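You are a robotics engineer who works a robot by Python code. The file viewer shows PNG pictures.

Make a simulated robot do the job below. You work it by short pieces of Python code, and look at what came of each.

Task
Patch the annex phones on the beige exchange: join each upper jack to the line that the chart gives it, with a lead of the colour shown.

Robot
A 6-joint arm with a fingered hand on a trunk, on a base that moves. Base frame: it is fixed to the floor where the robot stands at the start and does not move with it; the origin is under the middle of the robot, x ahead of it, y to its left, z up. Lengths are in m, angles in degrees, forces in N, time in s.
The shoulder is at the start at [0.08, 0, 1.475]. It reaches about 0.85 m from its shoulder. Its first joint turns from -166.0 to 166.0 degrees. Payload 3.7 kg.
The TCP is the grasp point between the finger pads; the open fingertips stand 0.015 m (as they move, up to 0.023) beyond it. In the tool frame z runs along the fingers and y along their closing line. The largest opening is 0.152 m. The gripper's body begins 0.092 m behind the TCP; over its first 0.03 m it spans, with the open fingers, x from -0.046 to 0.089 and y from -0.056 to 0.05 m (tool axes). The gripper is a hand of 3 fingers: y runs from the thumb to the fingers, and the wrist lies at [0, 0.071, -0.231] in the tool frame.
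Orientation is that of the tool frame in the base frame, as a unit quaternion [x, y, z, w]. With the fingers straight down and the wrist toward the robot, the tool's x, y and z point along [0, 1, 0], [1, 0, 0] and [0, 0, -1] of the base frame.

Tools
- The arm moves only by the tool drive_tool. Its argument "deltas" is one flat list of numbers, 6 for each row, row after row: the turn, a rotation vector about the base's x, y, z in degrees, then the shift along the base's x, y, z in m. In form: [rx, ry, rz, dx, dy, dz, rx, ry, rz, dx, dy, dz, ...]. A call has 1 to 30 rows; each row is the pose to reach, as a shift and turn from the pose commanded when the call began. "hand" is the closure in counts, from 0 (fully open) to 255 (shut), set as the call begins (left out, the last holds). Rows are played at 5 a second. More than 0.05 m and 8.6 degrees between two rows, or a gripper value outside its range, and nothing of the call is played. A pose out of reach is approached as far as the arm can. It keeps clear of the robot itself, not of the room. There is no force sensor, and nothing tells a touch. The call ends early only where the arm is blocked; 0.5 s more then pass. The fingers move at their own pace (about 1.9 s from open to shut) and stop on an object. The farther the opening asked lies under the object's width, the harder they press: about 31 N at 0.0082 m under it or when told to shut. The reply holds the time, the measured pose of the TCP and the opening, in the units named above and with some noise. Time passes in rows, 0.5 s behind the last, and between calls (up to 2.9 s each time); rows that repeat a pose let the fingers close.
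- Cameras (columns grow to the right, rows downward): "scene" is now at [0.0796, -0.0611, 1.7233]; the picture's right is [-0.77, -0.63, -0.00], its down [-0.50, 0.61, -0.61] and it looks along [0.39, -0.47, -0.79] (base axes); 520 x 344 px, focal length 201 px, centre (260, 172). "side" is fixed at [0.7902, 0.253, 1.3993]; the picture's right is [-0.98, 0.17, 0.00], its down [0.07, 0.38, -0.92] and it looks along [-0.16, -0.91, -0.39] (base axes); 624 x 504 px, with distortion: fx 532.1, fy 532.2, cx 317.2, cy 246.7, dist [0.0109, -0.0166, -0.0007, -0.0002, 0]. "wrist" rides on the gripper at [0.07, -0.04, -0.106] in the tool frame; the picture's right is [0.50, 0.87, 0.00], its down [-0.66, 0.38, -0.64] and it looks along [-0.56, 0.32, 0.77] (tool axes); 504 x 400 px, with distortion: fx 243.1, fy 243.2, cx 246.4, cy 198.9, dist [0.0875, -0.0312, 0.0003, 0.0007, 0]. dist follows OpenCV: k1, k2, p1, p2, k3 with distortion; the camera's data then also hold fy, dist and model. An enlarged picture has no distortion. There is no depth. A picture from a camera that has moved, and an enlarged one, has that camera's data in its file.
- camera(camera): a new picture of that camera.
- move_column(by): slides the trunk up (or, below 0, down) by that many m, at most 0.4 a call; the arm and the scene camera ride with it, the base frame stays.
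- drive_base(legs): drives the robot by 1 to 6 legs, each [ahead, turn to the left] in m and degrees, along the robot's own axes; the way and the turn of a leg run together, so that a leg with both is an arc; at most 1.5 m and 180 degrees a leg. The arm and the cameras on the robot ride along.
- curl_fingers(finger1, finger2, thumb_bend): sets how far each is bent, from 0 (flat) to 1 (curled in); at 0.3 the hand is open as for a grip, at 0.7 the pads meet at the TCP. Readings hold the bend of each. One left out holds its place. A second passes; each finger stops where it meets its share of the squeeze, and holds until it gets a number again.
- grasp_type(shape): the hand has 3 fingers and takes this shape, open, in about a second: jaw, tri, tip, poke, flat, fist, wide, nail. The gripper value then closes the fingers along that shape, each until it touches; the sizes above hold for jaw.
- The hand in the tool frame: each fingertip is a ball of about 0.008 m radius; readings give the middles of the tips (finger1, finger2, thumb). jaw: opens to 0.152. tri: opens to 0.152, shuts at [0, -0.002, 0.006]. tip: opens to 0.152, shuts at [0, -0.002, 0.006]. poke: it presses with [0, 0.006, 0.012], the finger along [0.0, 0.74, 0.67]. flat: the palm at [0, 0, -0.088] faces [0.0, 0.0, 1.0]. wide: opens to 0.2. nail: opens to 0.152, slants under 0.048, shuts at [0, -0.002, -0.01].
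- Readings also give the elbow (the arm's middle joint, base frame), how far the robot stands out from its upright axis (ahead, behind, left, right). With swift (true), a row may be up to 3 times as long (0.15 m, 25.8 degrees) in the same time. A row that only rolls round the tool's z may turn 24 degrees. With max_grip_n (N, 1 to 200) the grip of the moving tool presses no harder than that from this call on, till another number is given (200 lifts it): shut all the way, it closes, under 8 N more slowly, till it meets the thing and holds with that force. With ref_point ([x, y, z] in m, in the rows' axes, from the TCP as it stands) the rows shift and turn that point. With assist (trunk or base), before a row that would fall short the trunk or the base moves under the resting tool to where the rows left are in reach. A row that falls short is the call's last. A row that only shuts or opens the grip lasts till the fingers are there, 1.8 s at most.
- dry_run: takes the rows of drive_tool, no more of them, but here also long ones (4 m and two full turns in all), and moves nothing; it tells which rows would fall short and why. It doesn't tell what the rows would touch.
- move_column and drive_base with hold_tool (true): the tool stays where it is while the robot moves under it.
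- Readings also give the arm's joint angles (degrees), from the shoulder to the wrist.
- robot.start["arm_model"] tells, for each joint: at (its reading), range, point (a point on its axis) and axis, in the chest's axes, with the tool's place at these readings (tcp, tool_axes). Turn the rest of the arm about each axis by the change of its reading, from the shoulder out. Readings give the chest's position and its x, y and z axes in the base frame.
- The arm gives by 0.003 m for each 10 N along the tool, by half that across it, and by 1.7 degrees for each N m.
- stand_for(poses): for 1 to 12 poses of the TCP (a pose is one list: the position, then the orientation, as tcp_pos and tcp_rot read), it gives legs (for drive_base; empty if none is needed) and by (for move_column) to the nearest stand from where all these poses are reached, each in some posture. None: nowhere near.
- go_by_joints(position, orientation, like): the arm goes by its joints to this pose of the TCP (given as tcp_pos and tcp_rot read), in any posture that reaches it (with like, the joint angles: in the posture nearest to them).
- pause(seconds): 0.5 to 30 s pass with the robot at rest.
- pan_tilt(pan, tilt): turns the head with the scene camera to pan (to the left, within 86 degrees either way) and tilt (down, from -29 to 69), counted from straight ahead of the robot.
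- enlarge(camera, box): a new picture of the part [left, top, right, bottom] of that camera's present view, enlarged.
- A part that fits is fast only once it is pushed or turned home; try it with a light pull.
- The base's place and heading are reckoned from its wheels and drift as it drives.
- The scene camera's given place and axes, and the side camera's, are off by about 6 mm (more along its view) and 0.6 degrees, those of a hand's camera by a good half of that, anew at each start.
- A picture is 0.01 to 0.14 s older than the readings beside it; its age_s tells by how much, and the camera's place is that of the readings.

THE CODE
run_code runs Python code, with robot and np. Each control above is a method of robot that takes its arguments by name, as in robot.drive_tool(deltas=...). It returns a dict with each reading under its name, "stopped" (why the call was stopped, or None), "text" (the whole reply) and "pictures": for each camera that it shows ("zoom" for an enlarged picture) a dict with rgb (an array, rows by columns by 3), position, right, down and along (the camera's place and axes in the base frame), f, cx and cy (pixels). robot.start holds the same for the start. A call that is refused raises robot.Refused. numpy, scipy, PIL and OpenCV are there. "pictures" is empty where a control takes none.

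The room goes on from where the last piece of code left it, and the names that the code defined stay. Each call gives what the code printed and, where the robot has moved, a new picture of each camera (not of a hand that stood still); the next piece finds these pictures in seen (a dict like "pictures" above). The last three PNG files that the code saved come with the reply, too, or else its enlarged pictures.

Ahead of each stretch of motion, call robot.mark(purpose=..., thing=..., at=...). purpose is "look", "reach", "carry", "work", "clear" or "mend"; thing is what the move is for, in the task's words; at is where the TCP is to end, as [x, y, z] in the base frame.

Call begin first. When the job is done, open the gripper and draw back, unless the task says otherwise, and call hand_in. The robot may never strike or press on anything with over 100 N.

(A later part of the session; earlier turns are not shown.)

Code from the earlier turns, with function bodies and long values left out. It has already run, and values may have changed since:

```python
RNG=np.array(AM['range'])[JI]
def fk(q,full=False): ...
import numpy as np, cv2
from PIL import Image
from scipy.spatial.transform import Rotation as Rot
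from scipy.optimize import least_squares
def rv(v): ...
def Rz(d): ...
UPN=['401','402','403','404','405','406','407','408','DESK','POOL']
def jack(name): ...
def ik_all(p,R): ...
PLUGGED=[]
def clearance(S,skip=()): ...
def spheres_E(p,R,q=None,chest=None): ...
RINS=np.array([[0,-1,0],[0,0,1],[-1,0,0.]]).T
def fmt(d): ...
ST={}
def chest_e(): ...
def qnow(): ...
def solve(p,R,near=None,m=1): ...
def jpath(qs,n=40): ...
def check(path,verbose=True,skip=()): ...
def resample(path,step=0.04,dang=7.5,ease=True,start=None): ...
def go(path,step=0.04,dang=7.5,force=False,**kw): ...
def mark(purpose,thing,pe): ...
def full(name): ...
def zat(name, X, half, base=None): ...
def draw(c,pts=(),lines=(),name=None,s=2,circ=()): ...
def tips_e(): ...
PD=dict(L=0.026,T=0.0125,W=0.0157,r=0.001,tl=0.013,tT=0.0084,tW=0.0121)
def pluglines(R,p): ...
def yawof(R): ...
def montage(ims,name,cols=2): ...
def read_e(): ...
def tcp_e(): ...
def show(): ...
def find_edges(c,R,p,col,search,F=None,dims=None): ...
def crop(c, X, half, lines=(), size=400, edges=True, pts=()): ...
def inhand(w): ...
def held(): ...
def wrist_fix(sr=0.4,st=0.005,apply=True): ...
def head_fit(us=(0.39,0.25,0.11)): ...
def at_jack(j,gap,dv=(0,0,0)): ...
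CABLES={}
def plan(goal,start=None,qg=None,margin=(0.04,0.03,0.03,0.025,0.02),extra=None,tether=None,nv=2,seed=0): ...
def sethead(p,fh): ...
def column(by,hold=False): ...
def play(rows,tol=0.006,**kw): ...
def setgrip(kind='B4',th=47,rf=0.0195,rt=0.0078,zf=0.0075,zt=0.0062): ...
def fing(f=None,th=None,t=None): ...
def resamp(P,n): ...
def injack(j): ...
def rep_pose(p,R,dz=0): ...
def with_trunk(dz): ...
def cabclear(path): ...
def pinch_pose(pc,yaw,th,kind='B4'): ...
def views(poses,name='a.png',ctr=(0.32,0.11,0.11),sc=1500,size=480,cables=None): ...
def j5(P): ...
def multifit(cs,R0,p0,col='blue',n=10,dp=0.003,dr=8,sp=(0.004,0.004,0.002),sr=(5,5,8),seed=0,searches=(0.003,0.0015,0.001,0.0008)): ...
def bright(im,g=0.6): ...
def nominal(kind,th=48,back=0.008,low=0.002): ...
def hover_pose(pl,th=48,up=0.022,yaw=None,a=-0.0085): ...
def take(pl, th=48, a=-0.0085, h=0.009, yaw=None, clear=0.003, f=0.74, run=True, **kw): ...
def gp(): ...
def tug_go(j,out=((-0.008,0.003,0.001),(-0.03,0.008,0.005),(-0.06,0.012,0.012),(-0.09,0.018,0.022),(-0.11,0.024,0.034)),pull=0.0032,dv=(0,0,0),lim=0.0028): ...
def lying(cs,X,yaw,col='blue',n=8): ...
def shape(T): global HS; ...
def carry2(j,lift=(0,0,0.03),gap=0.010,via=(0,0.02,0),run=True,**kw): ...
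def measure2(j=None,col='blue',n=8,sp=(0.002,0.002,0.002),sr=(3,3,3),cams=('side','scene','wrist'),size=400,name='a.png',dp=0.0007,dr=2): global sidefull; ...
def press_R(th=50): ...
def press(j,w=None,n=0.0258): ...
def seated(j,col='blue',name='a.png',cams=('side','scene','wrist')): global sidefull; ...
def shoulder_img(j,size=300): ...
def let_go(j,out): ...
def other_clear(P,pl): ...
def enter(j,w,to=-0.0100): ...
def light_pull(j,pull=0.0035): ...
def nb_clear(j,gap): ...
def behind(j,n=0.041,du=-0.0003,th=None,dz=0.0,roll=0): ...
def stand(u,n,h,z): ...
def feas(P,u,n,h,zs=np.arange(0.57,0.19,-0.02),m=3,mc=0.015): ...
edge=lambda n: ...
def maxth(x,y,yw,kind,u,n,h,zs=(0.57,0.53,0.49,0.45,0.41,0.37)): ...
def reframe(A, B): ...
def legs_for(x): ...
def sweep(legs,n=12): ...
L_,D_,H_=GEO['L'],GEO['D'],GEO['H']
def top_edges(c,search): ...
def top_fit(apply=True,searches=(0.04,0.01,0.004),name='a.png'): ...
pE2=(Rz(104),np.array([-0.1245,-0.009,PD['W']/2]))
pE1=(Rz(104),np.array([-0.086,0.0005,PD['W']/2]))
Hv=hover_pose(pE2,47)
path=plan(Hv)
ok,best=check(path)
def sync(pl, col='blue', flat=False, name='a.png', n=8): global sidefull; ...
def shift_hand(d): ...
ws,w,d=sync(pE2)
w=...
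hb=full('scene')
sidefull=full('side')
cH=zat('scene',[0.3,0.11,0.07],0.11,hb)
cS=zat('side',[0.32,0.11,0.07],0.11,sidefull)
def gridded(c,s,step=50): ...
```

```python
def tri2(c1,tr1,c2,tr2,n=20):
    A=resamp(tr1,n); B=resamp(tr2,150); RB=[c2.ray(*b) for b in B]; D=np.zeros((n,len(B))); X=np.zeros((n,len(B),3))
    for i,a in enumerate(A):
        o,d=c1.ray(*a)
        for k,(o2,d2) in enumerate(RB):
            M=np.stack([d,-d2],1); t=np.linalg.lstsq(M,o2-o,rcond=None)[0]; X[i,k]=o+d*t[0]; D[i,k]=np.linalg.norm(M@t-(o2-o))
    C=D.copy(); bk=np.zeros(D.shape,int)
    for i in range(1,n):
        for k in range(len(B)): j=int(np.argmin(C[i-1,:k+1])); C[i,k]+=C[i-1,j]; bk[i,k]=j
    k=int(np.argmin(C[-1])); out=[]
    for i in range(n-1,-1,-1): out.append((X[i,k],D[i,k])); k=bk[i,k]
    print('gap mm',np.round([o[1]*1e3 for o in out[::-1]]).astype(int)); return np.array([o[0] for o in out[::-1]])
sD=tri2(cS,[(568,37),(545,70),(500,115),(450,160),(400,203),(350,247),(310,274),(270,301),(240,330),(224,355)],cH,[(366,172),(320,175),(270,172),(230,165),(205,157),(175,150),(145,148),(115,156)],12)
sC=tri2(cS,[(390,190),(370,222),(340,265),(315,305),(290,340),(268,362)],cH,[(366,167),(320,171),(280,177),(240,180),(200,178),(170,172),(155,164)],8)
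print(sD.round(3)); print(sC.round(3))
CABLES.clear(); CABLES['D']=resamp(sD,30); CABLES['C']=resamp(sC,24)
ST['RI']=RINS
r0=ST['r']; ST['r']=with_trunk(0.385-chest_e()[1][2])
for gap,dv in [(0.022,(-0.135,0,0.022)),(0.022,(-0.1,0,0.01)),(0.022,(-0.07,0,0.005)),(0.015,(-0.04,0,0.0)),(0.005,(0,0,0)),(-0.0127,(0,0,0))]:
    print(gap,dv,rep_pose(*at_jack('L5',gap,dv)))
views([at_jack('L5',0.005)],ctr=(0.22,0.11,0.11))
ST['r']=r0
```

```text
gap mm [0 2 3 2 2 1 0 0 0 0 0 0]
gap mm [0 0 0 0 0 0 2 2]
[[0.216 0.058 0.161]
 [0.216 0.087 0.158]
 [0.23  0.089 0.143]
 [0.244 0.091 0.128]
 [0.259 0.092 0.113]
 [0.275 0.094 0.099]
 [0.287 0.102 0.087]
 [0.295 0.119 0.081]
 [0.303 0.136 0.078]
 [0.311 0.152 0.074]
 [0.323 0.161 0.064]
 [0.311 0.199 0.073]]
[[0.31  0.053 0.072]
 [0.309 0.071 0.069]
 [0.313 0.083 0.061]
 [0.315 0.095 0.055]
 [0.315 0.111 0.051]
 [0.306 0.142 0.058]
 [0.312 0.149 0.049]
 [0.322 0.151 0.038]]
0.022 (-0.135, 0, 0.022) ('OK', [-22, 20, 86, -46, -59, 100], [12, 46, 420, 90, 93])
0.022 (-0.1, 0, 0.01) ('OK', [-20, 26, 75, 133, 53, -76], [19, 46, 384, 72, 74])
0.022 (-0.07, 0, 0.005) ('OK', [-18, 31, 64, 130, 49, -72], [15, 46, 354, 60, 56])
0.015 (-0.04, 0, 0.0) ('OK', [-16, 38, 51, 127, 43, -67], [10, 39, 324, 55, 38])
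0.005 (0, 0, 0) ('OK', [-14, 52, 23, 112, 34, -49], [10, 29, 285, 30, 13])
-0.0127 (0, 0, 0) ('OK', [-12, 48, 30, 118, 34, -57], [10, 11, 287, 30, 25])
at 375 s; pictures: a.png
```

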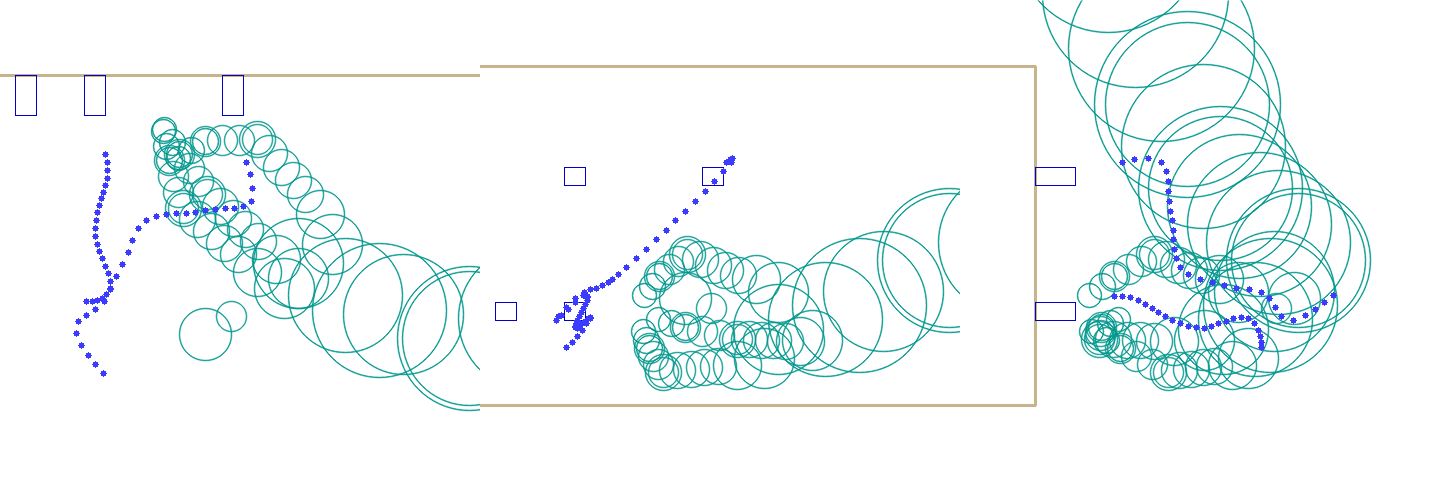

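```python
def plug_of(q,ch):
    p,R=fk(q); p,R=ch[0]@p+ch[1],ch[0]@R; return R@ST['G'][0],p+R@ST['G'][1],p,R
def jopt(q0,nodes,ch,qend=None,init=None,m=4,mc=0.02,ws=0.012):
    # nodes: (plug position, tolerance, W direction or None, A direction or None)
    N=len(nodes); x0=np.array(init if init is not None else [q0+((qend if qend is not None else q0)-q0)*(k+1)/(N+1) for k in range(N)])
    def res(x):
        Q=x.reshape(N,6); o=[]
        for q,(X,tol,Wd,Ad) in zip(Q,nodes):
            Rp,pp,p,R=plug_of(q,ch); o+=list((pp-np.array(X))/tol)
            if Wd is not None: o+=list((Rp[:,2]-Wd[:3])/Wd[3])
            if Ad is not None: o+=list((Rp[:,0]-Ad[:3])/Ad[3])
            o+=list(np.maximum(0,q-RNG[:,1]+m)*0.6+np.maximum(0,RNG[:,0]+m-q)*0.6); o.append(max(0,q[4]+22)*0.3); o.append(max(0,25-q[2])*0.3)
            c=clearance(spheres_E(p,R,q,ch)); o+=[max(0,mc-c[k])/0.003 for k in ('table','exch')]
        A=np.r_[[q0],Q]; A=np.r_[A,[qend]] if qend is not None else A
        o+=list((np.diff(A,axis=0)*ws*[1.5,1.5,1.5,1,1,0.7]).ravel())
        if len(A)>2: o+=list((np.diff(A,2,axis=0)*ws).ravel())
        return np.array(o)
    Q=least_squares(res,x0.ravel(),x_scale=10,max_nfev=60).x.reshape(N,6)
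    for q in Q:
        Rp,pp,p,R=plug_of(q,ch); print(np.round(q).astype(int),pp.round(3),'a',Rp[:,0].round(2),'w',Rp[:,2].round(2),fmt({k:v for k,v in clearance(spheres_E(p,R,q,ch)).items() if k in('table','exch')}))
    return Q
ch=chest_e(); chL=(ch[0],np.r_[ch[1][:2],0.365])
print(RINS.round(1))
Q1=jopt(qnow(),[((-0.125,-0.015,0.05),0.004,None,np.r_[held()[0][:,0],0.15]),((-0.115,-0.07,0.17),0.01,None,None),((-0.09,-0.16,0.32),0.015,None,None),((-0.08,-0.22,0.45),0.015,None,None),((-0.08,-0.2,0.55),0.01,None,None)],ch)
```

```text
[[ 0.  0. -1.]
 [-1.  0.  0.]
 [ 0.  1.  0.]]
[  35    9   92   31  -91 -165] [-0.125 -0.015  0.05 ] a [-0.21  0.98  0.01] w [-0.04 -0.02  1.  ] {'table': 42, 'exch': 54}
[  47   18  101   45 -107 -157] [-0.115 -0.07   0.17 ] a [-0.14  0.98  0.13] w [-0.15 -0.16  0.98] {'table': 159, 'exch': 57}
[  58   34  108   58 -111 -147] [-0.09 -0.16  0.32] a [-0.04  1.    0.05] w [-0.42 -0.06  0.91] {'table': 252, 'exch': 118}
[  66   47  111   64 -106 -137] [-0.08 -0.22  0.45] a [ 0.12  0.99 -0.02] w [-0.63  0.09  0.77] {'table': 310, 'exch': 237}
[  68   56  115   72 -100 -127] [-0.08 -0.2   0.55] a [ 0.1  1.  -0. ] w [-0.76  0.08  0.64] {'table': 352, 'exch': 305}
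at 375 s; pictures: none, as the robot has not moved
```

```python
Q1=jopt(qnow(),[((-0.124,-0.012,0.05),0.004,None,np.r_[held()[0][:,0],0.15]),((-0.112,-0.055,0.17),0.01,None,None),((-0.095,-0.125,0.33),0.012,None,None),((-0.085,-0.15,0.45),0.012,None,None),((-0.08,-0.13,0.55),0.01,None,None)],ch)
p,R=tcp_e(); q_up=solve(p+[0,0,0.012],R)
path=jpath([qnow(),q_up,Q1[0],Q1[1],Q1[2]],15); ok,best=check(path[10:])
if ok:
    mark('carry','blue lead to jack L5',at_jack('L5',-0.0127)[0]); play(resample(path,0.03,6)); show()
    hb=full('scene'); sidefull=full('side')
    cH=zat('scene',[-0.05,-0.14,0.05],0.17,hb); cS=zat('side',[-0.08,-0.12,0.13],0.2,sidefull)
    montage([cv2.resize(cH.rgb,None,fx=1.75,fy=1.75,interpolation=cv2.INTER_CUBIC),cv2.resize(cS.rgb,None,fx=1.2,fy=1.2,interpolation=cv2.INTER_CUBIC)],'a.png')
```

```text
[  36    8   93   33  -89 -166] [-0.124 -0.012  0.05 ] a [-0.21  0.98  0.01] w [-0.09 -0.03  1.  ] {'table': 41, 'exch': 57}
[  48   15  101   50 -103 -157] [-0.112 -0.055  0.17 ] a [-0.13  0.97  0.2 ] w [-0.24 -0.23  0.95] {'table': 148, 'exch': 56}
[  59   29  108   69 -106 -144] [-0.095 -0.125  0.33 ] a [-0.11  0.97  0.22] w [-0.51 -0.24  0.83] {'table': 240, 'exch': 125}
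[  64   40  111   78 -100 -131] [-0.085 -0.15   0.45 ] a [-0.08  0.96  0.26] w [-0.67 -0.24  0.7 ] {'table': 277, 'exch': 227}
[  63   47  113   85  -93 -120] [-0.08 -0.13  0.55] a [-0.15  0.93  0.35] w [-0.76 -0.34  0.56] {'table': 305, 'exch': 269}
ok qmin [  35.    8.   93.   33. -106. -166.] qmax [  59.   29.  108.   69.  -89. -144.] end [  59.   29.  108.   69. -106. -144.] jump 10.6 {'table': 37, 'exch': 51, 'chart': 637, 'plugs': 289}
t 377.9 cmd [-0.0922 -0.1349  0.3398] read-cmd mm [ 2.7 -1.4 -0.1] 0.4 q [  59.2   29.   107.8   68.5 -105.8 -144. ] bend [0.63, 0.82, 0.7] tips [[0.0158, 0.0092, 0.0087], [0.0095, -0.0059, -0.0132], [0.0002, -0.0079, 0.0063]]
at 380 s; pictures: scene, wrist, side, a.png
```

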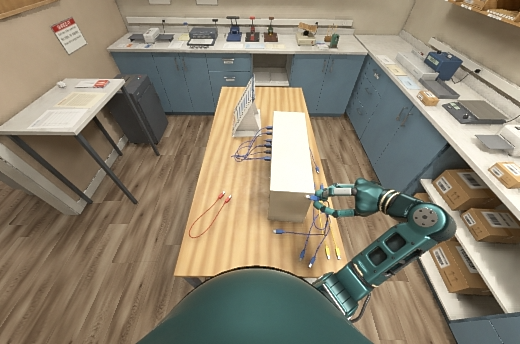

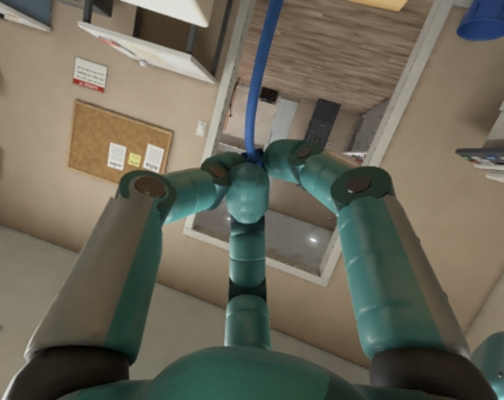

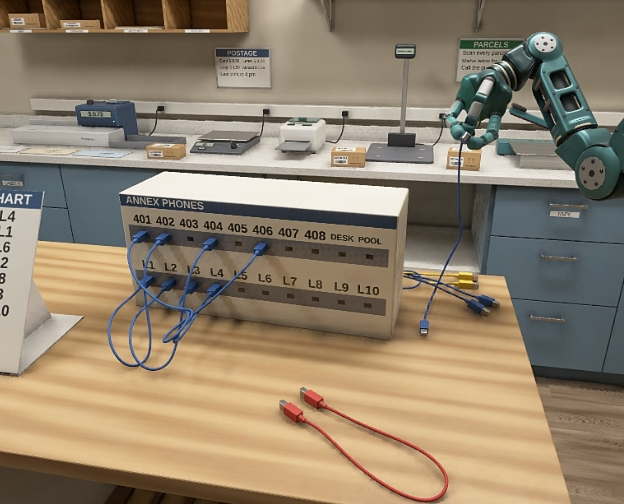

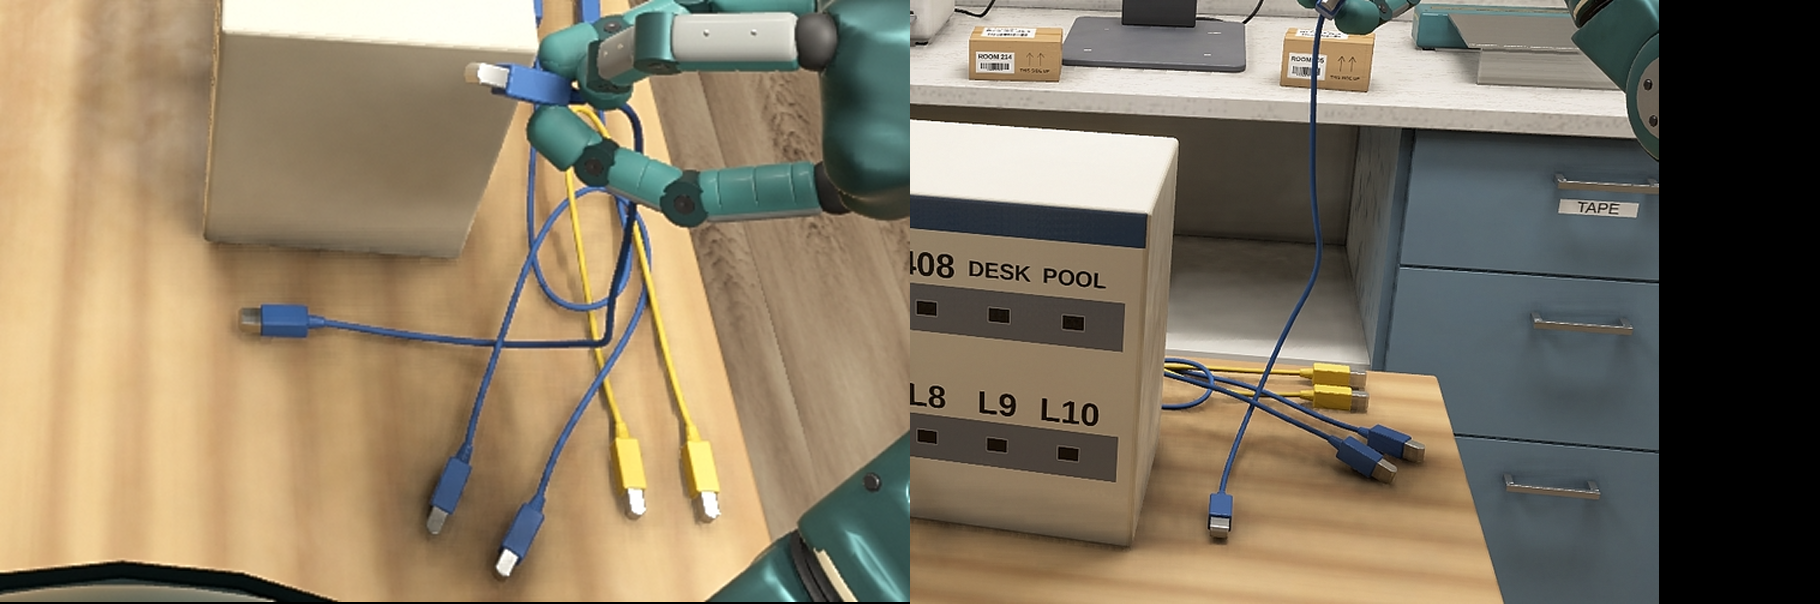

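```python
Q2=jopt(qnow(),[((-0.095,-0.19,0.44),0.012,None,None),((-0.09,-0.185,0.51),0.012,None,None),((-0.085,-0.15,0.56),0.01,None,None)],ch)
path=jpath([qnow(),*Q2],15); ok,best=check(path)
def pile(name='a.png',ctr=(-0.05,-0.14,0.05),half=0.17,sctr=(-0.08,-0.12,0.13),shalf=0.2):
    global hb,sidefull,cH,cS
    hb=full('scene'); sidefull=full('side')
    cH=zat('scene',ctr,half,hb); cS=zat('side',sctr,shalf,sidefull)
    montage([cv2.resize(cH.rgb,None,fx=1.75,fy=1.75,interpolation=cv2.INTER_CUBIC),cv2.resize(cS.rgb,None,fx=1.2,fy=1.2,interpolation=cv2.INTER_CUBIC)],name)
if ok:
    play(resample(path,0.025,6)); show(); pile()
```

```text
[  68   40  111   76 -100 -136] [-0.095 -0.19   0.44 ] a [0.02 0.98 0.18] w [-0.7  -0.11  0.71] {'table': 284, 'exch': 226}
[  69   46  112   80  -95 -129] [-0.09  -0.185  0.51 ] a [-0.    0.98  0.21] w [-0.78 -0.13  0.61] {'table': 306, 'exch': 285}
[  66   49  114   84  -91 -123] [-0.085 -0.15   0.56 ] a [-0.11  0.96  0.26] w [-0.82 -0.23  0.53] {'table': 315, 'exch': 284}
ok qmin [  60.   30.  108.   69. -106. -144.] qmax [  69.   49.  114.   84.  -91. -123.] end [  66.   49.  114.   84.  -91. -123.] jump 0.6 {'table': 244, 'exch': 128, 'chart': 676, 'plugs': 367}
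t 382.7 cmd [-0.0866 -0.1605  0.5703] read-cmd mm [ 1.8 -1.2 -2.3] 0.3 q [  65.8   48.5  113.6   84.1  -90.8 -122.9] bend [0.63, 0.82, 0.7] tips [[0.0158, 0.0092, 0.0087], [0.0095, -0.0059, -0.0132], [0.0002, -0.0079, 0.0063]]
at 385 s; pictures: scene, wrist, side, a.png
```

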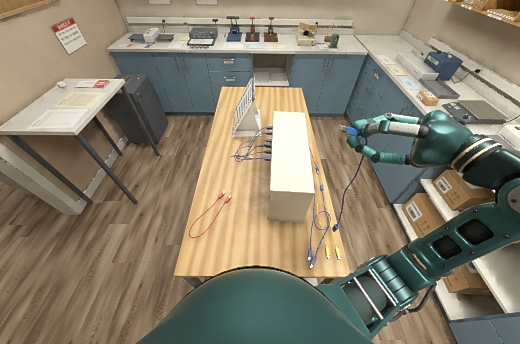

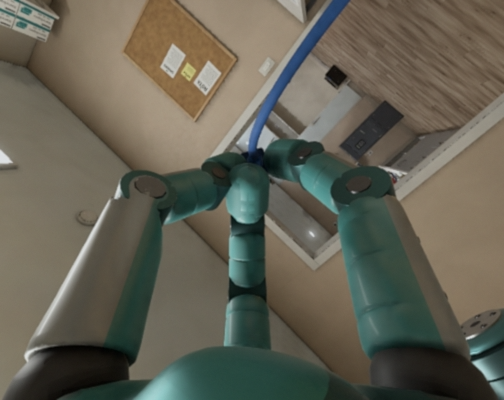

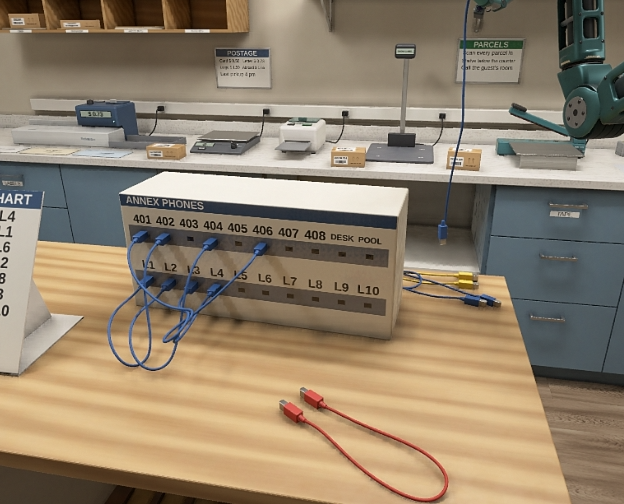

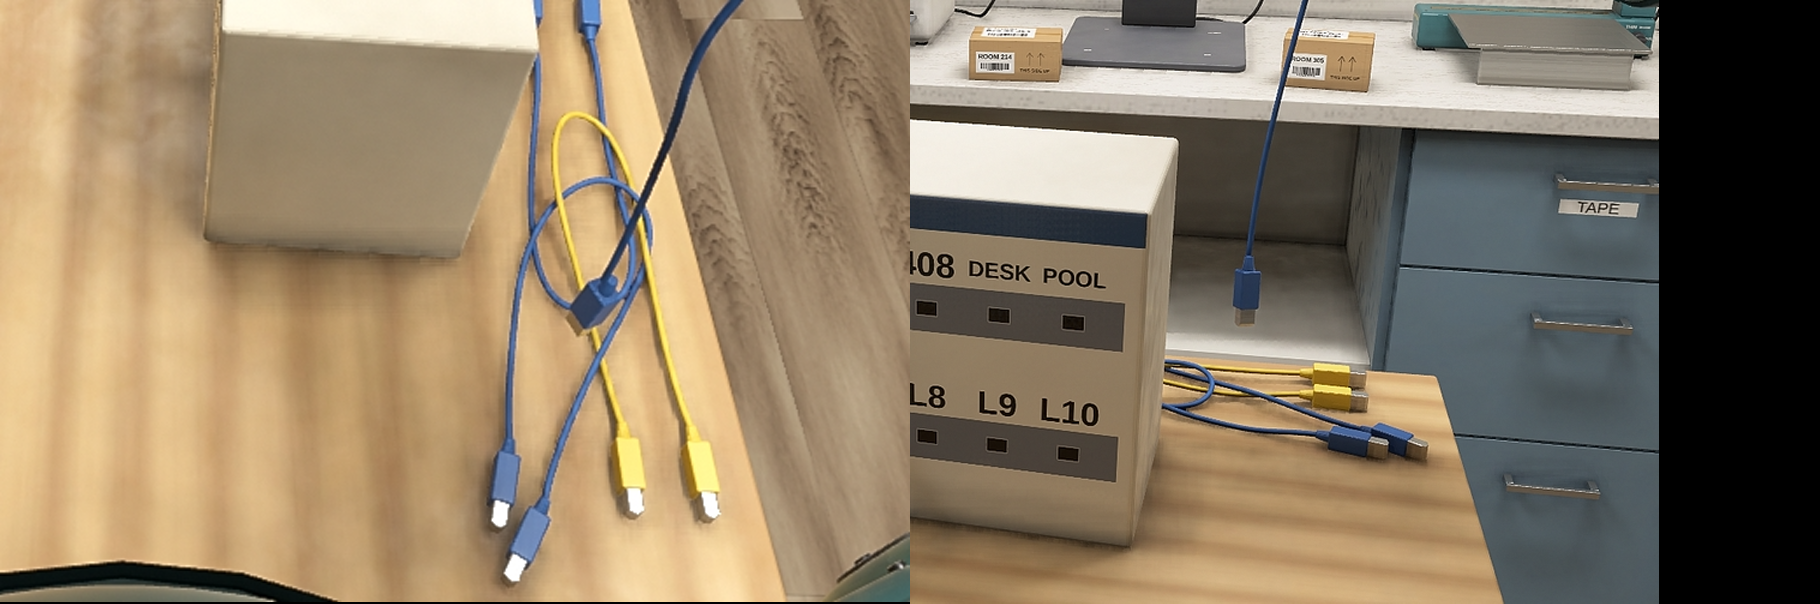

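```python
PILE=(cH,cS)
w=measure2(None,cams=('wrist',),name=None,sp=(0.001,0.001,0.001),sr=(4,4,4))
print(Rot.from_matrix(held()[0].T@w[0]).as_rotvec(degrees=True).round(1))
U=lambda *v:np.r_[np.array(v[:3])/np.linalg.norm(v[:3]),v[3]]
ch=chest_e(); chL=(ch[0],np.r_[ch[1][:2],0.365])
def ik_at(P,ch,neg=True):
    S=[q for q in ik_all(ch[0].T@(P[0]-ch[1]),ch[0].T@P[1]) if (q[4]<0)==neg]; return S[0] if S else None
pre=at_jack('L5',0.022,(-0.075,0,0.008)); qpre=ik_at(pre,chL); print(qpre)
Q3=jopt(qnow(),[((-0.08,-0.05,0.56),0.02,U(-1,0,0,0.4),U(0,0.7,0.7,0.5)),((-0.07,0.04,0.56),0.02,U(-1,0,0,0.25),U(0,0,1,0.5)),((-0.07,0.04,0.52),0.012,U(-1,0,0,0.1),U(0,-0.7,0.7,0.3))],ch,init=[qnow()+[-20,0,10,0,10,50],qnow()+[-50,0,15,-20,20,110],qnow()+[-70,0,15,-80,20,200]])
top=plug_of(Q3[-1],ch)[2:]; qtop=ik_at(top,chL); print(qtop)
Q4=jopt(qtop,[((-0.03,0.04,0.45),0.012,U(-1,0,0,0.12),U(0,-0.8,0.6,0.3)),((0.07,0.05,0.35),0.012,U(-1,0,0,0.2),None),((0.15,0.06,0.22),0.01,None,U(0,-1,0.1,0.2)),((0.175,0.056,0.12),0.004,U(-1,0,0,0.06),U(0,-1,0,0.06))],chL,qend=qpre)
```

```text
score 9.6 plug: n [14] inl 11 med 0.83 rot [-3.2 -1.3 -2.3] shift mm [ 0.03 -1.36  0.29]
   pinch in plug [[-5.7, 11.5, 0.9], [-6.4, -11.7, -0.1]]
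[-3.2 -1.3 -2.3]
[-18.3117  30.3579  70.6835 -46.2379 -52.9647 102.4442]
[ 44   2 143  56 -37 -98] [-0.072 -0.052  0.562] a [-0.08  0.56  0.83] w [-0.99 -0.13 -0.01] {'table': 223, 'exch': 213}
[ 10  -6 144 -11 -21 -33] [-0.056  0.037  0.558] a [-0.15  0.2   0.97] w [-0.97 -0.23 -0.1 ] {'table': 236, 'exch': 183}
[-35   1 143 -73 -79  36] [-0.068  0.04   0.519] a [-0.03 -0.6   0.8 ] w [-1.    0.01 -0.04] {'table': 224, 'exch': 223}
[-35.2864  46.8666 151.7574 -71.2003 -96.9904 -15.4424]
[ -34   40  143  -68 -102   13] [-0.029  0.04   0.45 ] a [-0.02 -0.81  0.59] w [-1.    0.02 -0.01] {'table': 65, 'exch': 162}
[-27  34 122 -53 -93  48] [0.07 0.05 0.35] a [-0.01 -0.92  0.39] w [-1.    0.01  0.  ] {'table': 39, 'exch': 96}
[-22  32 100 -42 -78  78] [0.15 0.06 0.22] a [ 0.01 -0.99  0.11] w [-1.   -0.01  0.01] {'table': 33, 'exch': 57}
[-20  29  84 -42 -63  94] [0.175 0.056 0.12 ] a [-0. -1. -0.] w [-1.  0.  0.] {'table': 25, 'exch': 53}
at 389 s; pictures: 1522_zoom.png
```

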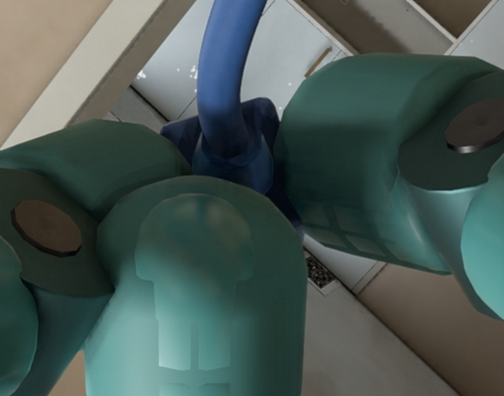

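```python
low=at_jack('L5',0.03,(-0.095,0,0.06)); hi=(low[0]+[0,0,0.2],low[1]); qhi=ik_at(hi,ch); print(qhi)
Q3=jopt(qnow(),[((-0.07,-0.05,0.56),0.02,U(-1,0,0,0.5),U(0,0.7,0.7,0.6)),((-0.05,0.04,0.55),0.015,U(-1,0,0,0.4),U(0,0,1,0.6)),((-0.055,0.04,0.505),0.01,U(-1,0,0,0.1),U(0,-0.7,0.7,0.3)),((-0.005,0.04,0.45),0.01,U(-1,0,0,0.12),None),((0.09,0.05,0.38),0.012,U(-1,0,0,0.2),None)],ch,qend=qhi,init=[qnow()+[-20,0,10,0,10,50],qnow()+[-50,-40,15,-80,40,100],np.array([-35,1,143,-73,-79,36]),np.array([-30,10,130,-60,-79,56]),np.array([-25,20,110,-50,-79,76])],m=6)
path=jpath([qnow(),*Q3,qhi],15); ok,best=check(path); cabclear(path)
rows=resample(path,0.03,8); print(len(rows))
Rc,tc=chest_e(); 
def dry(rows):
    cur=tcp_e(); d=[]
    for p,R in rows: d+=list(np.degrees(ST['Rbe'].T@Rot.from_matrix(R@cur[1].T).as_rotvec()))+list(ST['Rbe'].T@(p-cur[0]))
    return robot.dry_run(deltas=[float(round(x,5)) for x in d])['text']
print(dry([r_ for r_ in rows[:22]]))
```

```text
[-20.224   29.1905  84.2245 -42.2231 -63.128   93.8263]
[ 33  -2 141  35 -22 -79] [-0.061 -0.052  0.562] a [-0.12  0.39  0.91] w [-0.99 -0.07 -0.1 ] {'table': 232, 'exch': 195}
[  5  -7 141 -30 -23 -13] [-0.047  0.04   0.549] a [-0.13  0.11  0.98] w [-0.97 -0.21 -0.11] {'table': 232, 'exch': 172}
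[-32  -1 141 -70 -75  37] [-0.054  0.039  0.505] a [-0.01 -0.58  0.81] w [-1.   -0.02 -0.02] {'table': 227, 'exch': 204}
[-32   8 129 -63 -81  57] [-0.005  0.04   0.45 ] a [-0.01 -0.83  0.55] w [-1.    0.01 -0.01] {'table': 210, 'exch': 160}
[-25  18 107 -52 -74  77] [0.09 0.05 0.38] a [ 0.   -0.95  0.3 ] w [-1.  0.  0.] {'table': 203, 'exch': 123}
ok qmin [ -32.   -7.   84.  -70.  -87. -122.] qmax [ 65.  46. 141.  83. -22.  94.] end [-20.  29.  84. -42. -63.  94.] jump 4.1 {'table': 203, 'exch': 92, 'chart': 378, 'plugs': 143}
clear(table,exch,chart,plugs,cables) [270.  92. 378. 143. 121.]
30
every row is in reach
fingertips at the last pose, as now bent (base frame): [[0.528, -0.402, 1.357], [0.523, -0.391, 1.331], [0.522, -0.412, 1.335]]
at 392 s; pictures: scene, wrist, side
```

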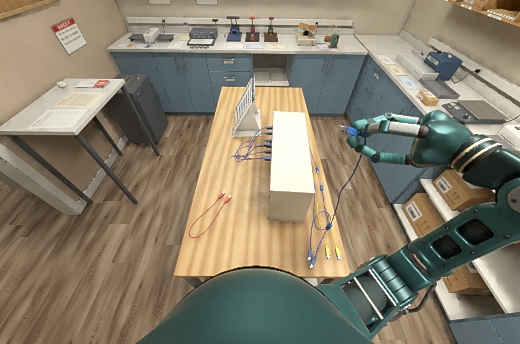

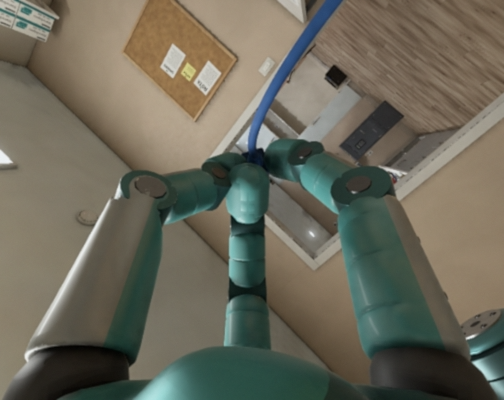

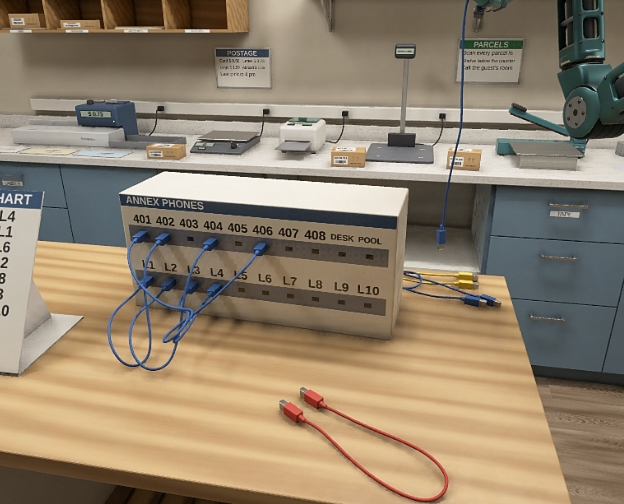

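```python
rows=resample(path,0.024,8); print(len(rows))
if len(rows)>30:
    rows=resample(path,0.027,8.3); print(len(rows))
play(rows); show()
pile(ctr=(0.02,0.13,0.05),half=0.2,sctr=(0.05,0.1,0.15),shalf=0.22)
```

```text
34
32
t 403.5 cmd [0.1664 0.0643 0.315 ] read-cmd mm [ 1.7 -0.8 -0.1] 0.2 q [-20.1  29.3  84.  -42.1 -62.8  94. ] bend [0.63, 0.82, 0.7] tips [[0.017, 0.0099, 0.0085], [0.0095, -0.0059, -0.0132], [0.0002, -0.0079, 0.0063]]
at 404 s; pictures: scene, wrist, side, a.png
```

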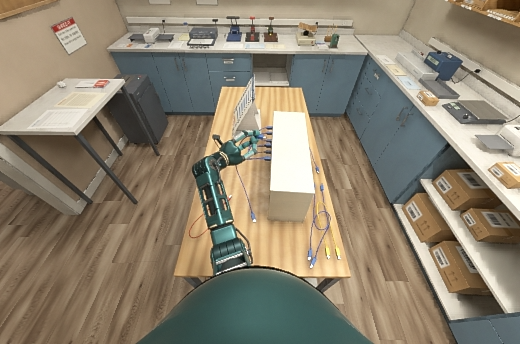

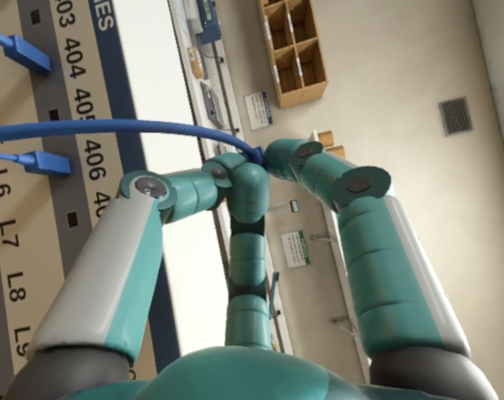

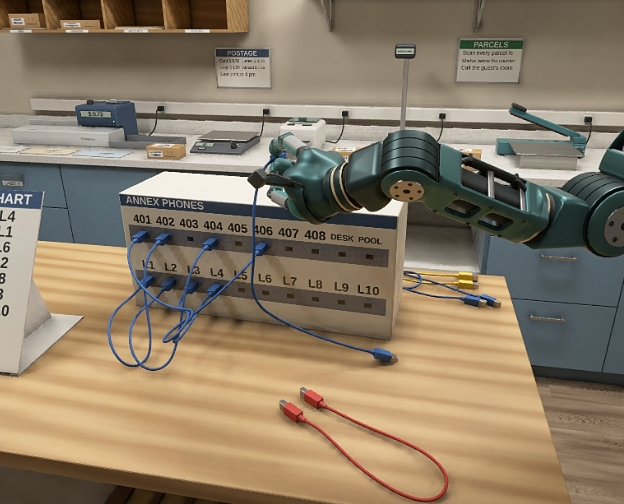

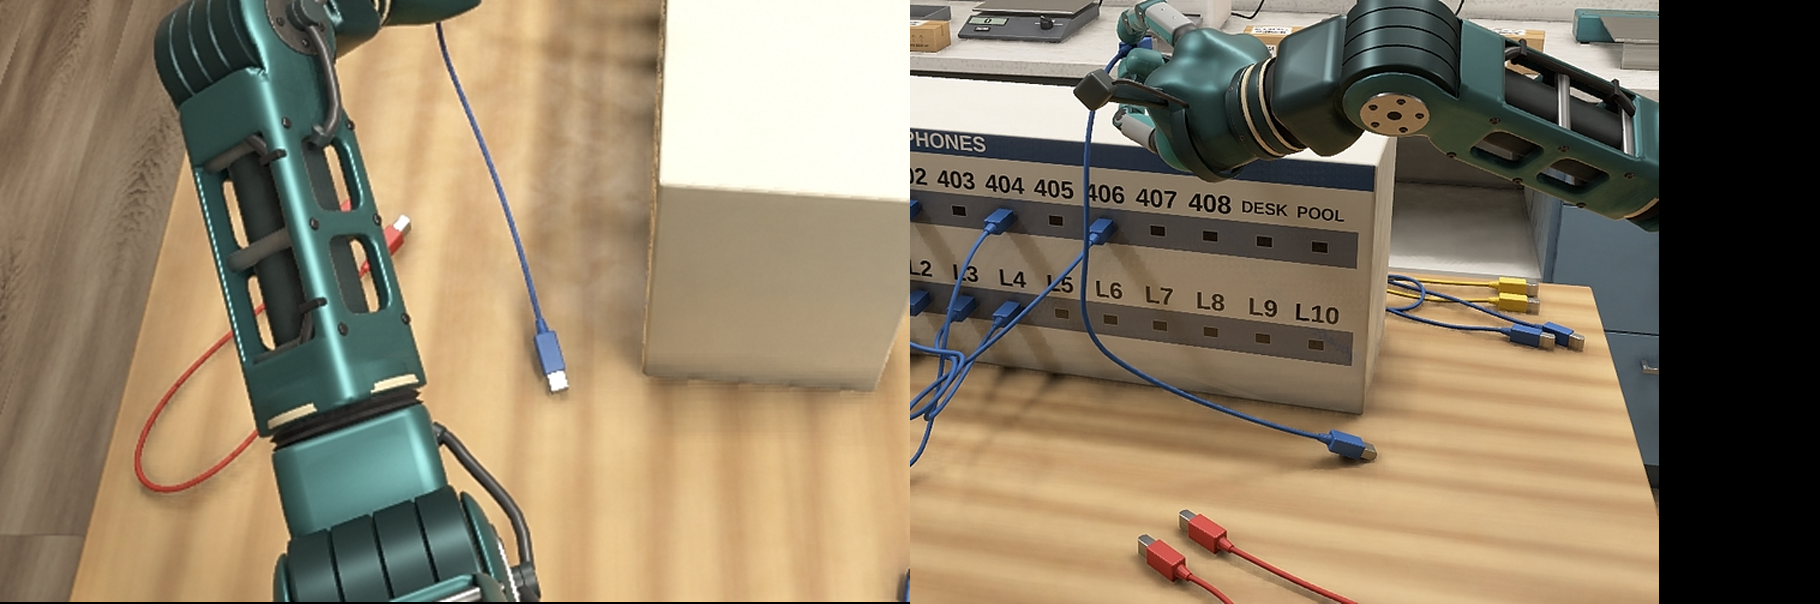

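```python
p0,R0=tcp_e(); f=wrist_fix(sr=0.6,st=0.006); print((tcp_e()[0]-p0)*1e3,Rot.from_matrix(tcp_e()[1]@R0.T).as_rotvec(degrees=True).round(2)); show()
p,R=tcp_e(); print(rep_pose(p-[0,0,0.2],R,dz=-0.2))
if f is not None and np.linalg.norm(p-p0)<0.008:
    column(-0.2); show(); print(chest_e()[1])
    pile(ctr=(0.08,0.13,0.05),half=0.2,sctr=(0.12,0.1,0.08),shalf=0.2)
```

```text
face: n 7 inl 7 med 0.28 rot [ 0.01 -0.13  0.24] shift mm [-1.03 -1.42 -2.86]
[-0.4604 -1.3503 -2.8462] [ 0.01 -0.13  0.24]
t 403.5 cmd [0.166  0.063  0.3122] read-cmd mm [1.1 0.3 1.4] 0.3 q [-20.1  29.3  84.  -42.1 -62.8  94. ] bend [0.63, 0.82, 0.7] tips [[0.017, 0.0099, 0.0085], [0.0095, -0.0059, -0.0132], [0.0002, -0.0079, 0.0063]]
('OK', [-20, 29, 84, -42, -62, 94], [25, 53, 383, 43, 41])
t 407.4 cmd [0.166  0.063  0.1122] read-cmd mm [0.3 1.1 1.4] 0.3 q [-20.1  29.3  84.2 -42.  -63.   93.8] bend [0.63, 0.82, 0.7] tips [[0.017, 0.0099, 0.0085], [0.0095, -0.0059, -0.0132], [0.0002, -0.0079, 0.0063]]
[-0.519   0.0083  0.3624]
at 407 s; pictures: scene, wrist, side, a.png
```

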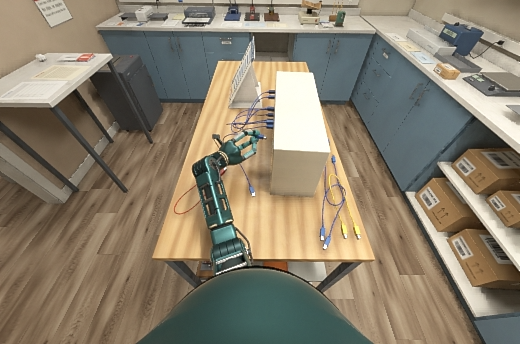

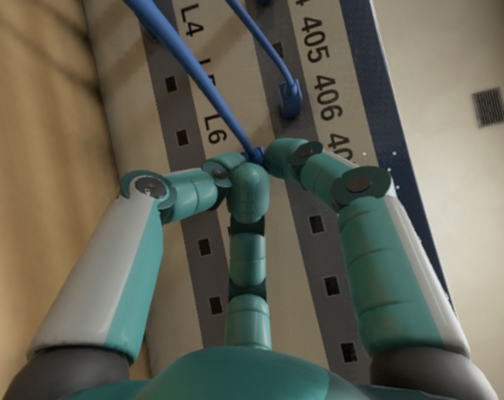

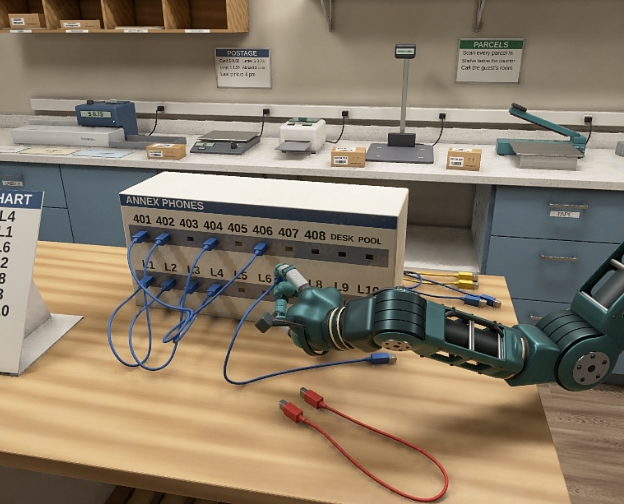

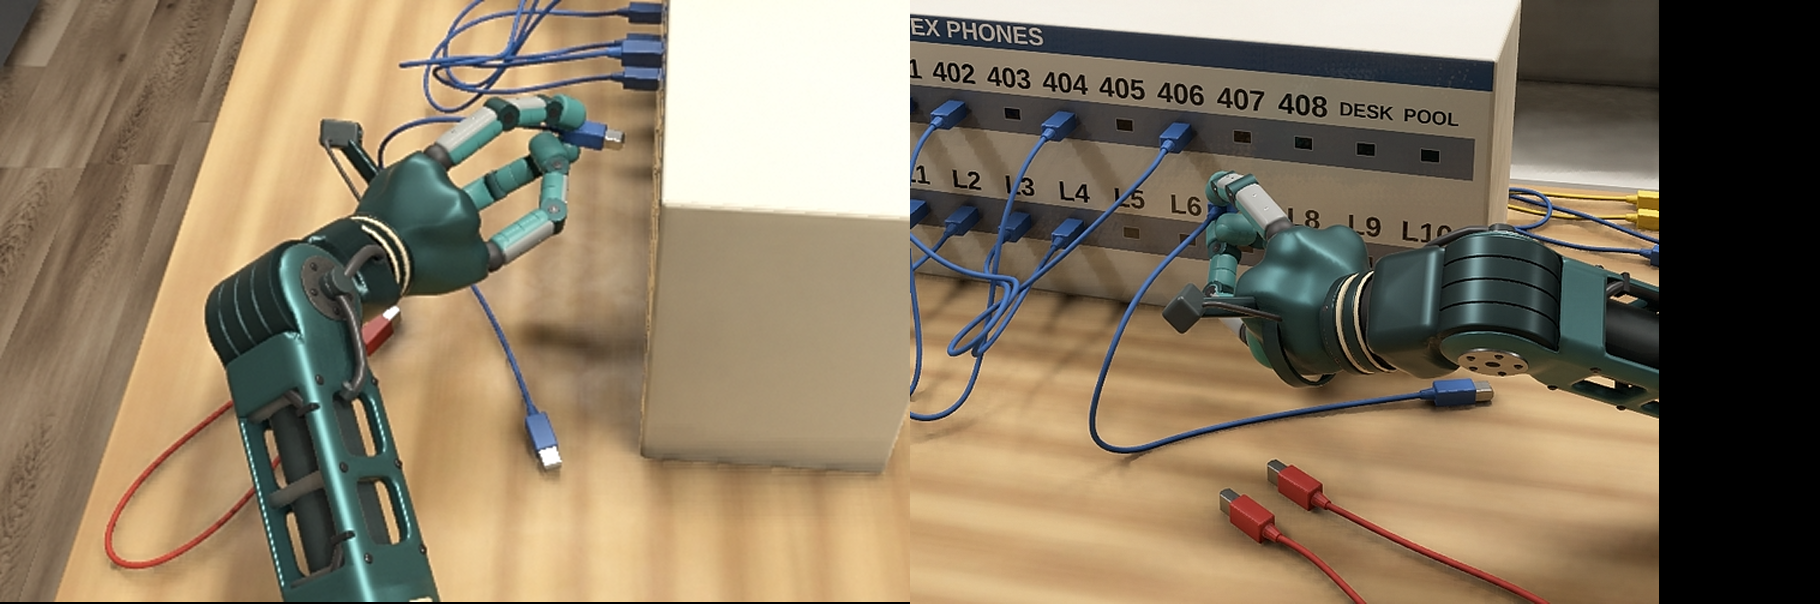

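```python
COL={j:'blue' for j in UPN+['L%d'%i for i in range(1,11)]}; COL.update({'DESK':'yellow','L7':'yellow','POOL':'red','L9':'red'})
head_fit_front=head_fit
def head_fit(us=None,verbose=True,skip=()):
    b=full('scene'); cs=[zat('scene',X,0.10,b) for X in ([0.07,-0.06,H_],[0.38,-0.06,H_])]
    J=[j for j in PLUGGED if j not in skip]; J=sorted(J,key=lambda j:jack(j)[0])[:8]; cp=[]
    for j in J:
        X=jack(j)+[0,0.014,0]
        for c,L in cp:
            uv=c.proj(X)[0]
            if 70<uv[0]<450 and 45<uv[1]<300: L.append(j); break
        else: cp.append((zat('scene',X+[0.02,0,0],0.05,b),[j]))
    x=np.zeros(7); mv=lambda c,x:c.moved(rv(x[:3])@c.R,c.t+x[3:6]); ST['usetip']=False
    for s_,s2 in ((0.012,None),(0.004,0.002),(0.003,0.001)):
        Ed=[(c,[np.array(z) for z in zip(*top_edges(mv(c,x),s_))]) for c in cs]; Ed=[z for z in Ed if len(z[1])]; Ep=[]
        if s2:
            for c,L in cp:
                for j in L:
                    R,p=injack(j); p=p+[0,0.0002,0]; e=[z for z in find_edges(mv(c,x),R,p,COL[j],s2) if z[0][0]>-PD['L']/2-1e-4]
                    if len(e)>3: q,N,uv,nn,pp,wt=[np.array(z) for z in zip(*e)]; Ep.append((c,q@R.T+p,uv,nn,pp))
        def f(x):
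            o=[(((mv(c,x).proj(X)-uv)*nn).sum(1)/pp+x[6])/0.0005 for c,(X,uv,nn,pp) in Ed]+[((mv(c,x).proj(X)-uv)*nn).sum(1)/pp/0.0005 for c,X,uv,nn,pp in Ep]
            return np.r_[np.concatenate(o),x[:3]/np.radians(0.2),x[3:6]/0.002,x[6]/0.0005]
        x=least_squares(f,x,loss='soft_l1',x_scale=0.001).x; sol=least_squares(f,x,loss='cauchy',f_scale=1.5,x_scale=0.001); x=sol.x
    ST['usetip']=True; nt=sum(len(z[1][0]) for z in Ed); e=np.abs(sol.fun[:-7])
    if verbose: print('head: top',nt,round(float(np.median(e[:nt])),2),'plugs',len(e)-nt,round(float(np.median(e[nt:])),2),'rot',np.degrees(x[:3]).round(2),'shift',(x[3:]*1e3).round(1))
    ST['hcp']=[(mv(c,x),L) for c,L in cp]; c=mv(b,x); return b,(c.R,c.t)
b,fh=head_fit(); sethead(b.p,fh); b,fh=head_fit()
montage([draw(c,lines=sum([pluglines(*injack(j))[:12] for j in L],[]),s=1.5) for c,L in ST['hcp']],'b.png')
wrist_fix(); w=measure2('L7',sp=(0.003,0.002,0.002),sr=(3,5,3),size=500)
```

```text
head: top 79 0.5 plugs 223 0.7 rot [-0.11  0.1  -0.11] shift [ 5.7  0.7 -0.8 -0.1]
head: top 78 0.42 plugs 221 0.72 rot [ 0.   -0.01  0.  ] shift [-0.1 -0.  -0.1 -0.1]
face: n 9 inl 9 med 0.31 rot [ 0.36  0.01 -0.14] shift mm [ 0.65 -0.07  3.56]
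head: top 78 0.47 plugs 218 0.73 rot [-0.03 -0.02  0.03] shift [ 0.2  0.4 -1.3 -0.1]
score 66.8 plug: n [8, 65, 13] inl 80 med 0.65 rot [-4.7 -2.8 -7.4] shift mm [ 6.11 -1.45 -1.82]
   tip-jack [-3.1  23.02 55.02] angles [-4.6 -2.7 -7.8]
   pinch in plug [[-13.2, 11.3, 3.7], [-11.3, -13.1, 2.1]]
at 407 s; pictures: b.png, a.png
```

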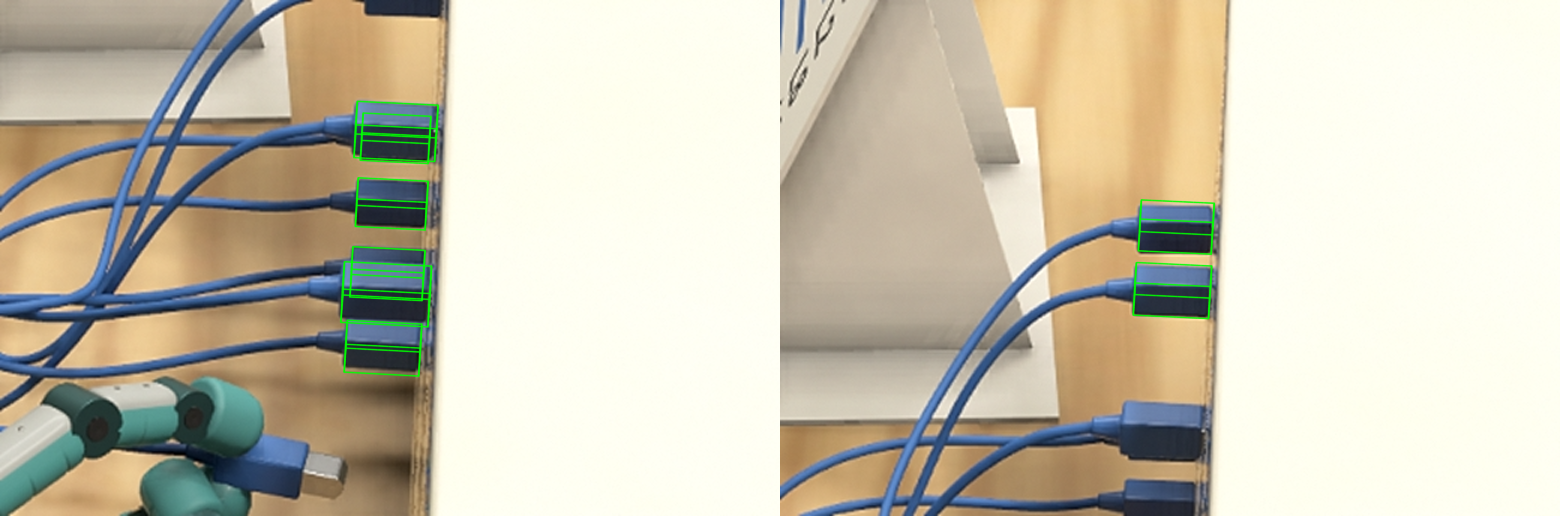

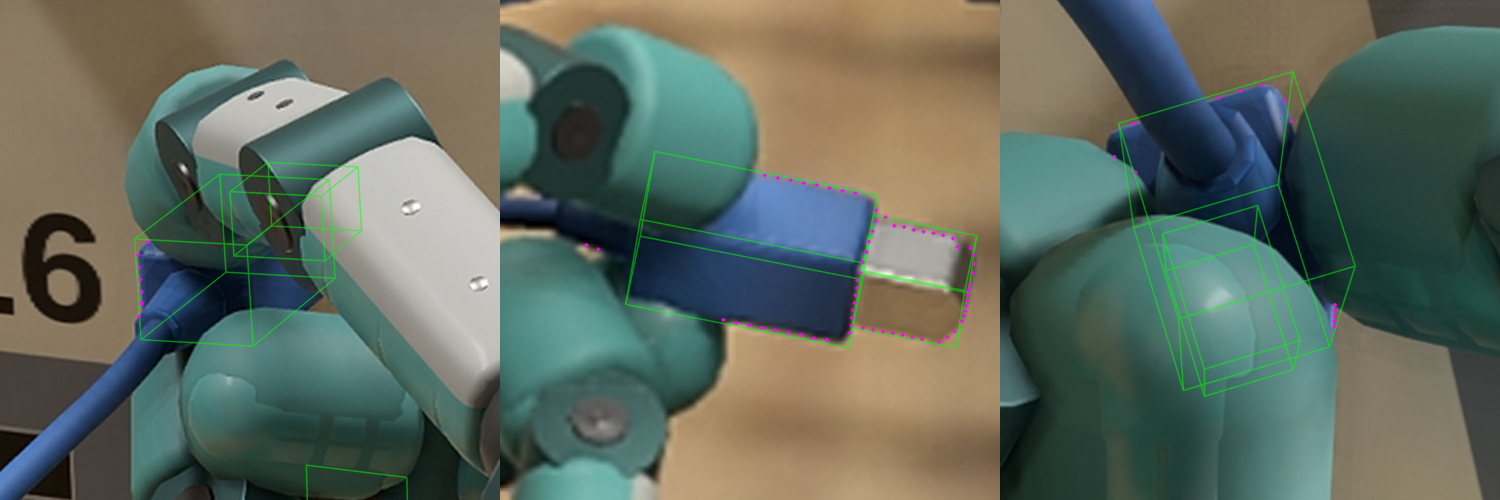

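```python
b,fh=head_fit(); hb=b.moved(*fh); X=tips_e().mean(0)
c1=zat('scene',X,0.04,hb).moved(*fh); c2=zat('side',X,0.04,sidefull); c3=zat('wrist',X,0.03)
T=[(x,0.008) for x in tips_e()]
montage([draw(c,circ=T,lines=pluglines(*w),s=1.3) for c in (c1,c2,c3)],'a.png',cols=3)
print(tips_e(),w[1],ST['r']['fingertips']); show()
```

```text
head: top 78 0.49 plugs 215 0.75 rot [-0.03 -0.02  0.02] shift [ 0.1  0.5 -1.2 -0.1]
[[0.1753 0.0607 0.1343]
 [0.1652 0.0801 0.117 ]
 [0.1749 0.0621 0.1097]] [0.1775 0.0491 0.121 ] [[0.017, 0.0099, 0.0085], [0.0095, -0.0059, -0.0132], [0.0002, -0.0079, 0.0063]]
t 407.4 cmd [0.1663 0.063  0.115 ] read-cmd mm [-0.   0.6 -0.7] 0.2 q [-20.1  29.3  84.2 -42.  -63.   93.8] bend [0.63, 0.82, 0.7] tips [[0.017, 0.0099, 0.0085], [0.0095, -0.0059, -0.0132], [0.0002, -0.0079, 0.0063]]
at 407 s; pictures: none, as the robot has not moved
```

```python
montage([draw(c,circ=T,lines=pluglines(*w),s=1.1) for c in (c1,c2,c3)],'c.png',cols=3)
```

```text
at 407 s; pictures: none, as the robot has not moved
```

```python
montage([draw(c,circ=T,lines=pluglines(*w),s=1.4) for c in (c1,c2,c3)],'c.png',cols=2)
```

```text
at 407 s; pictures: c.png
```

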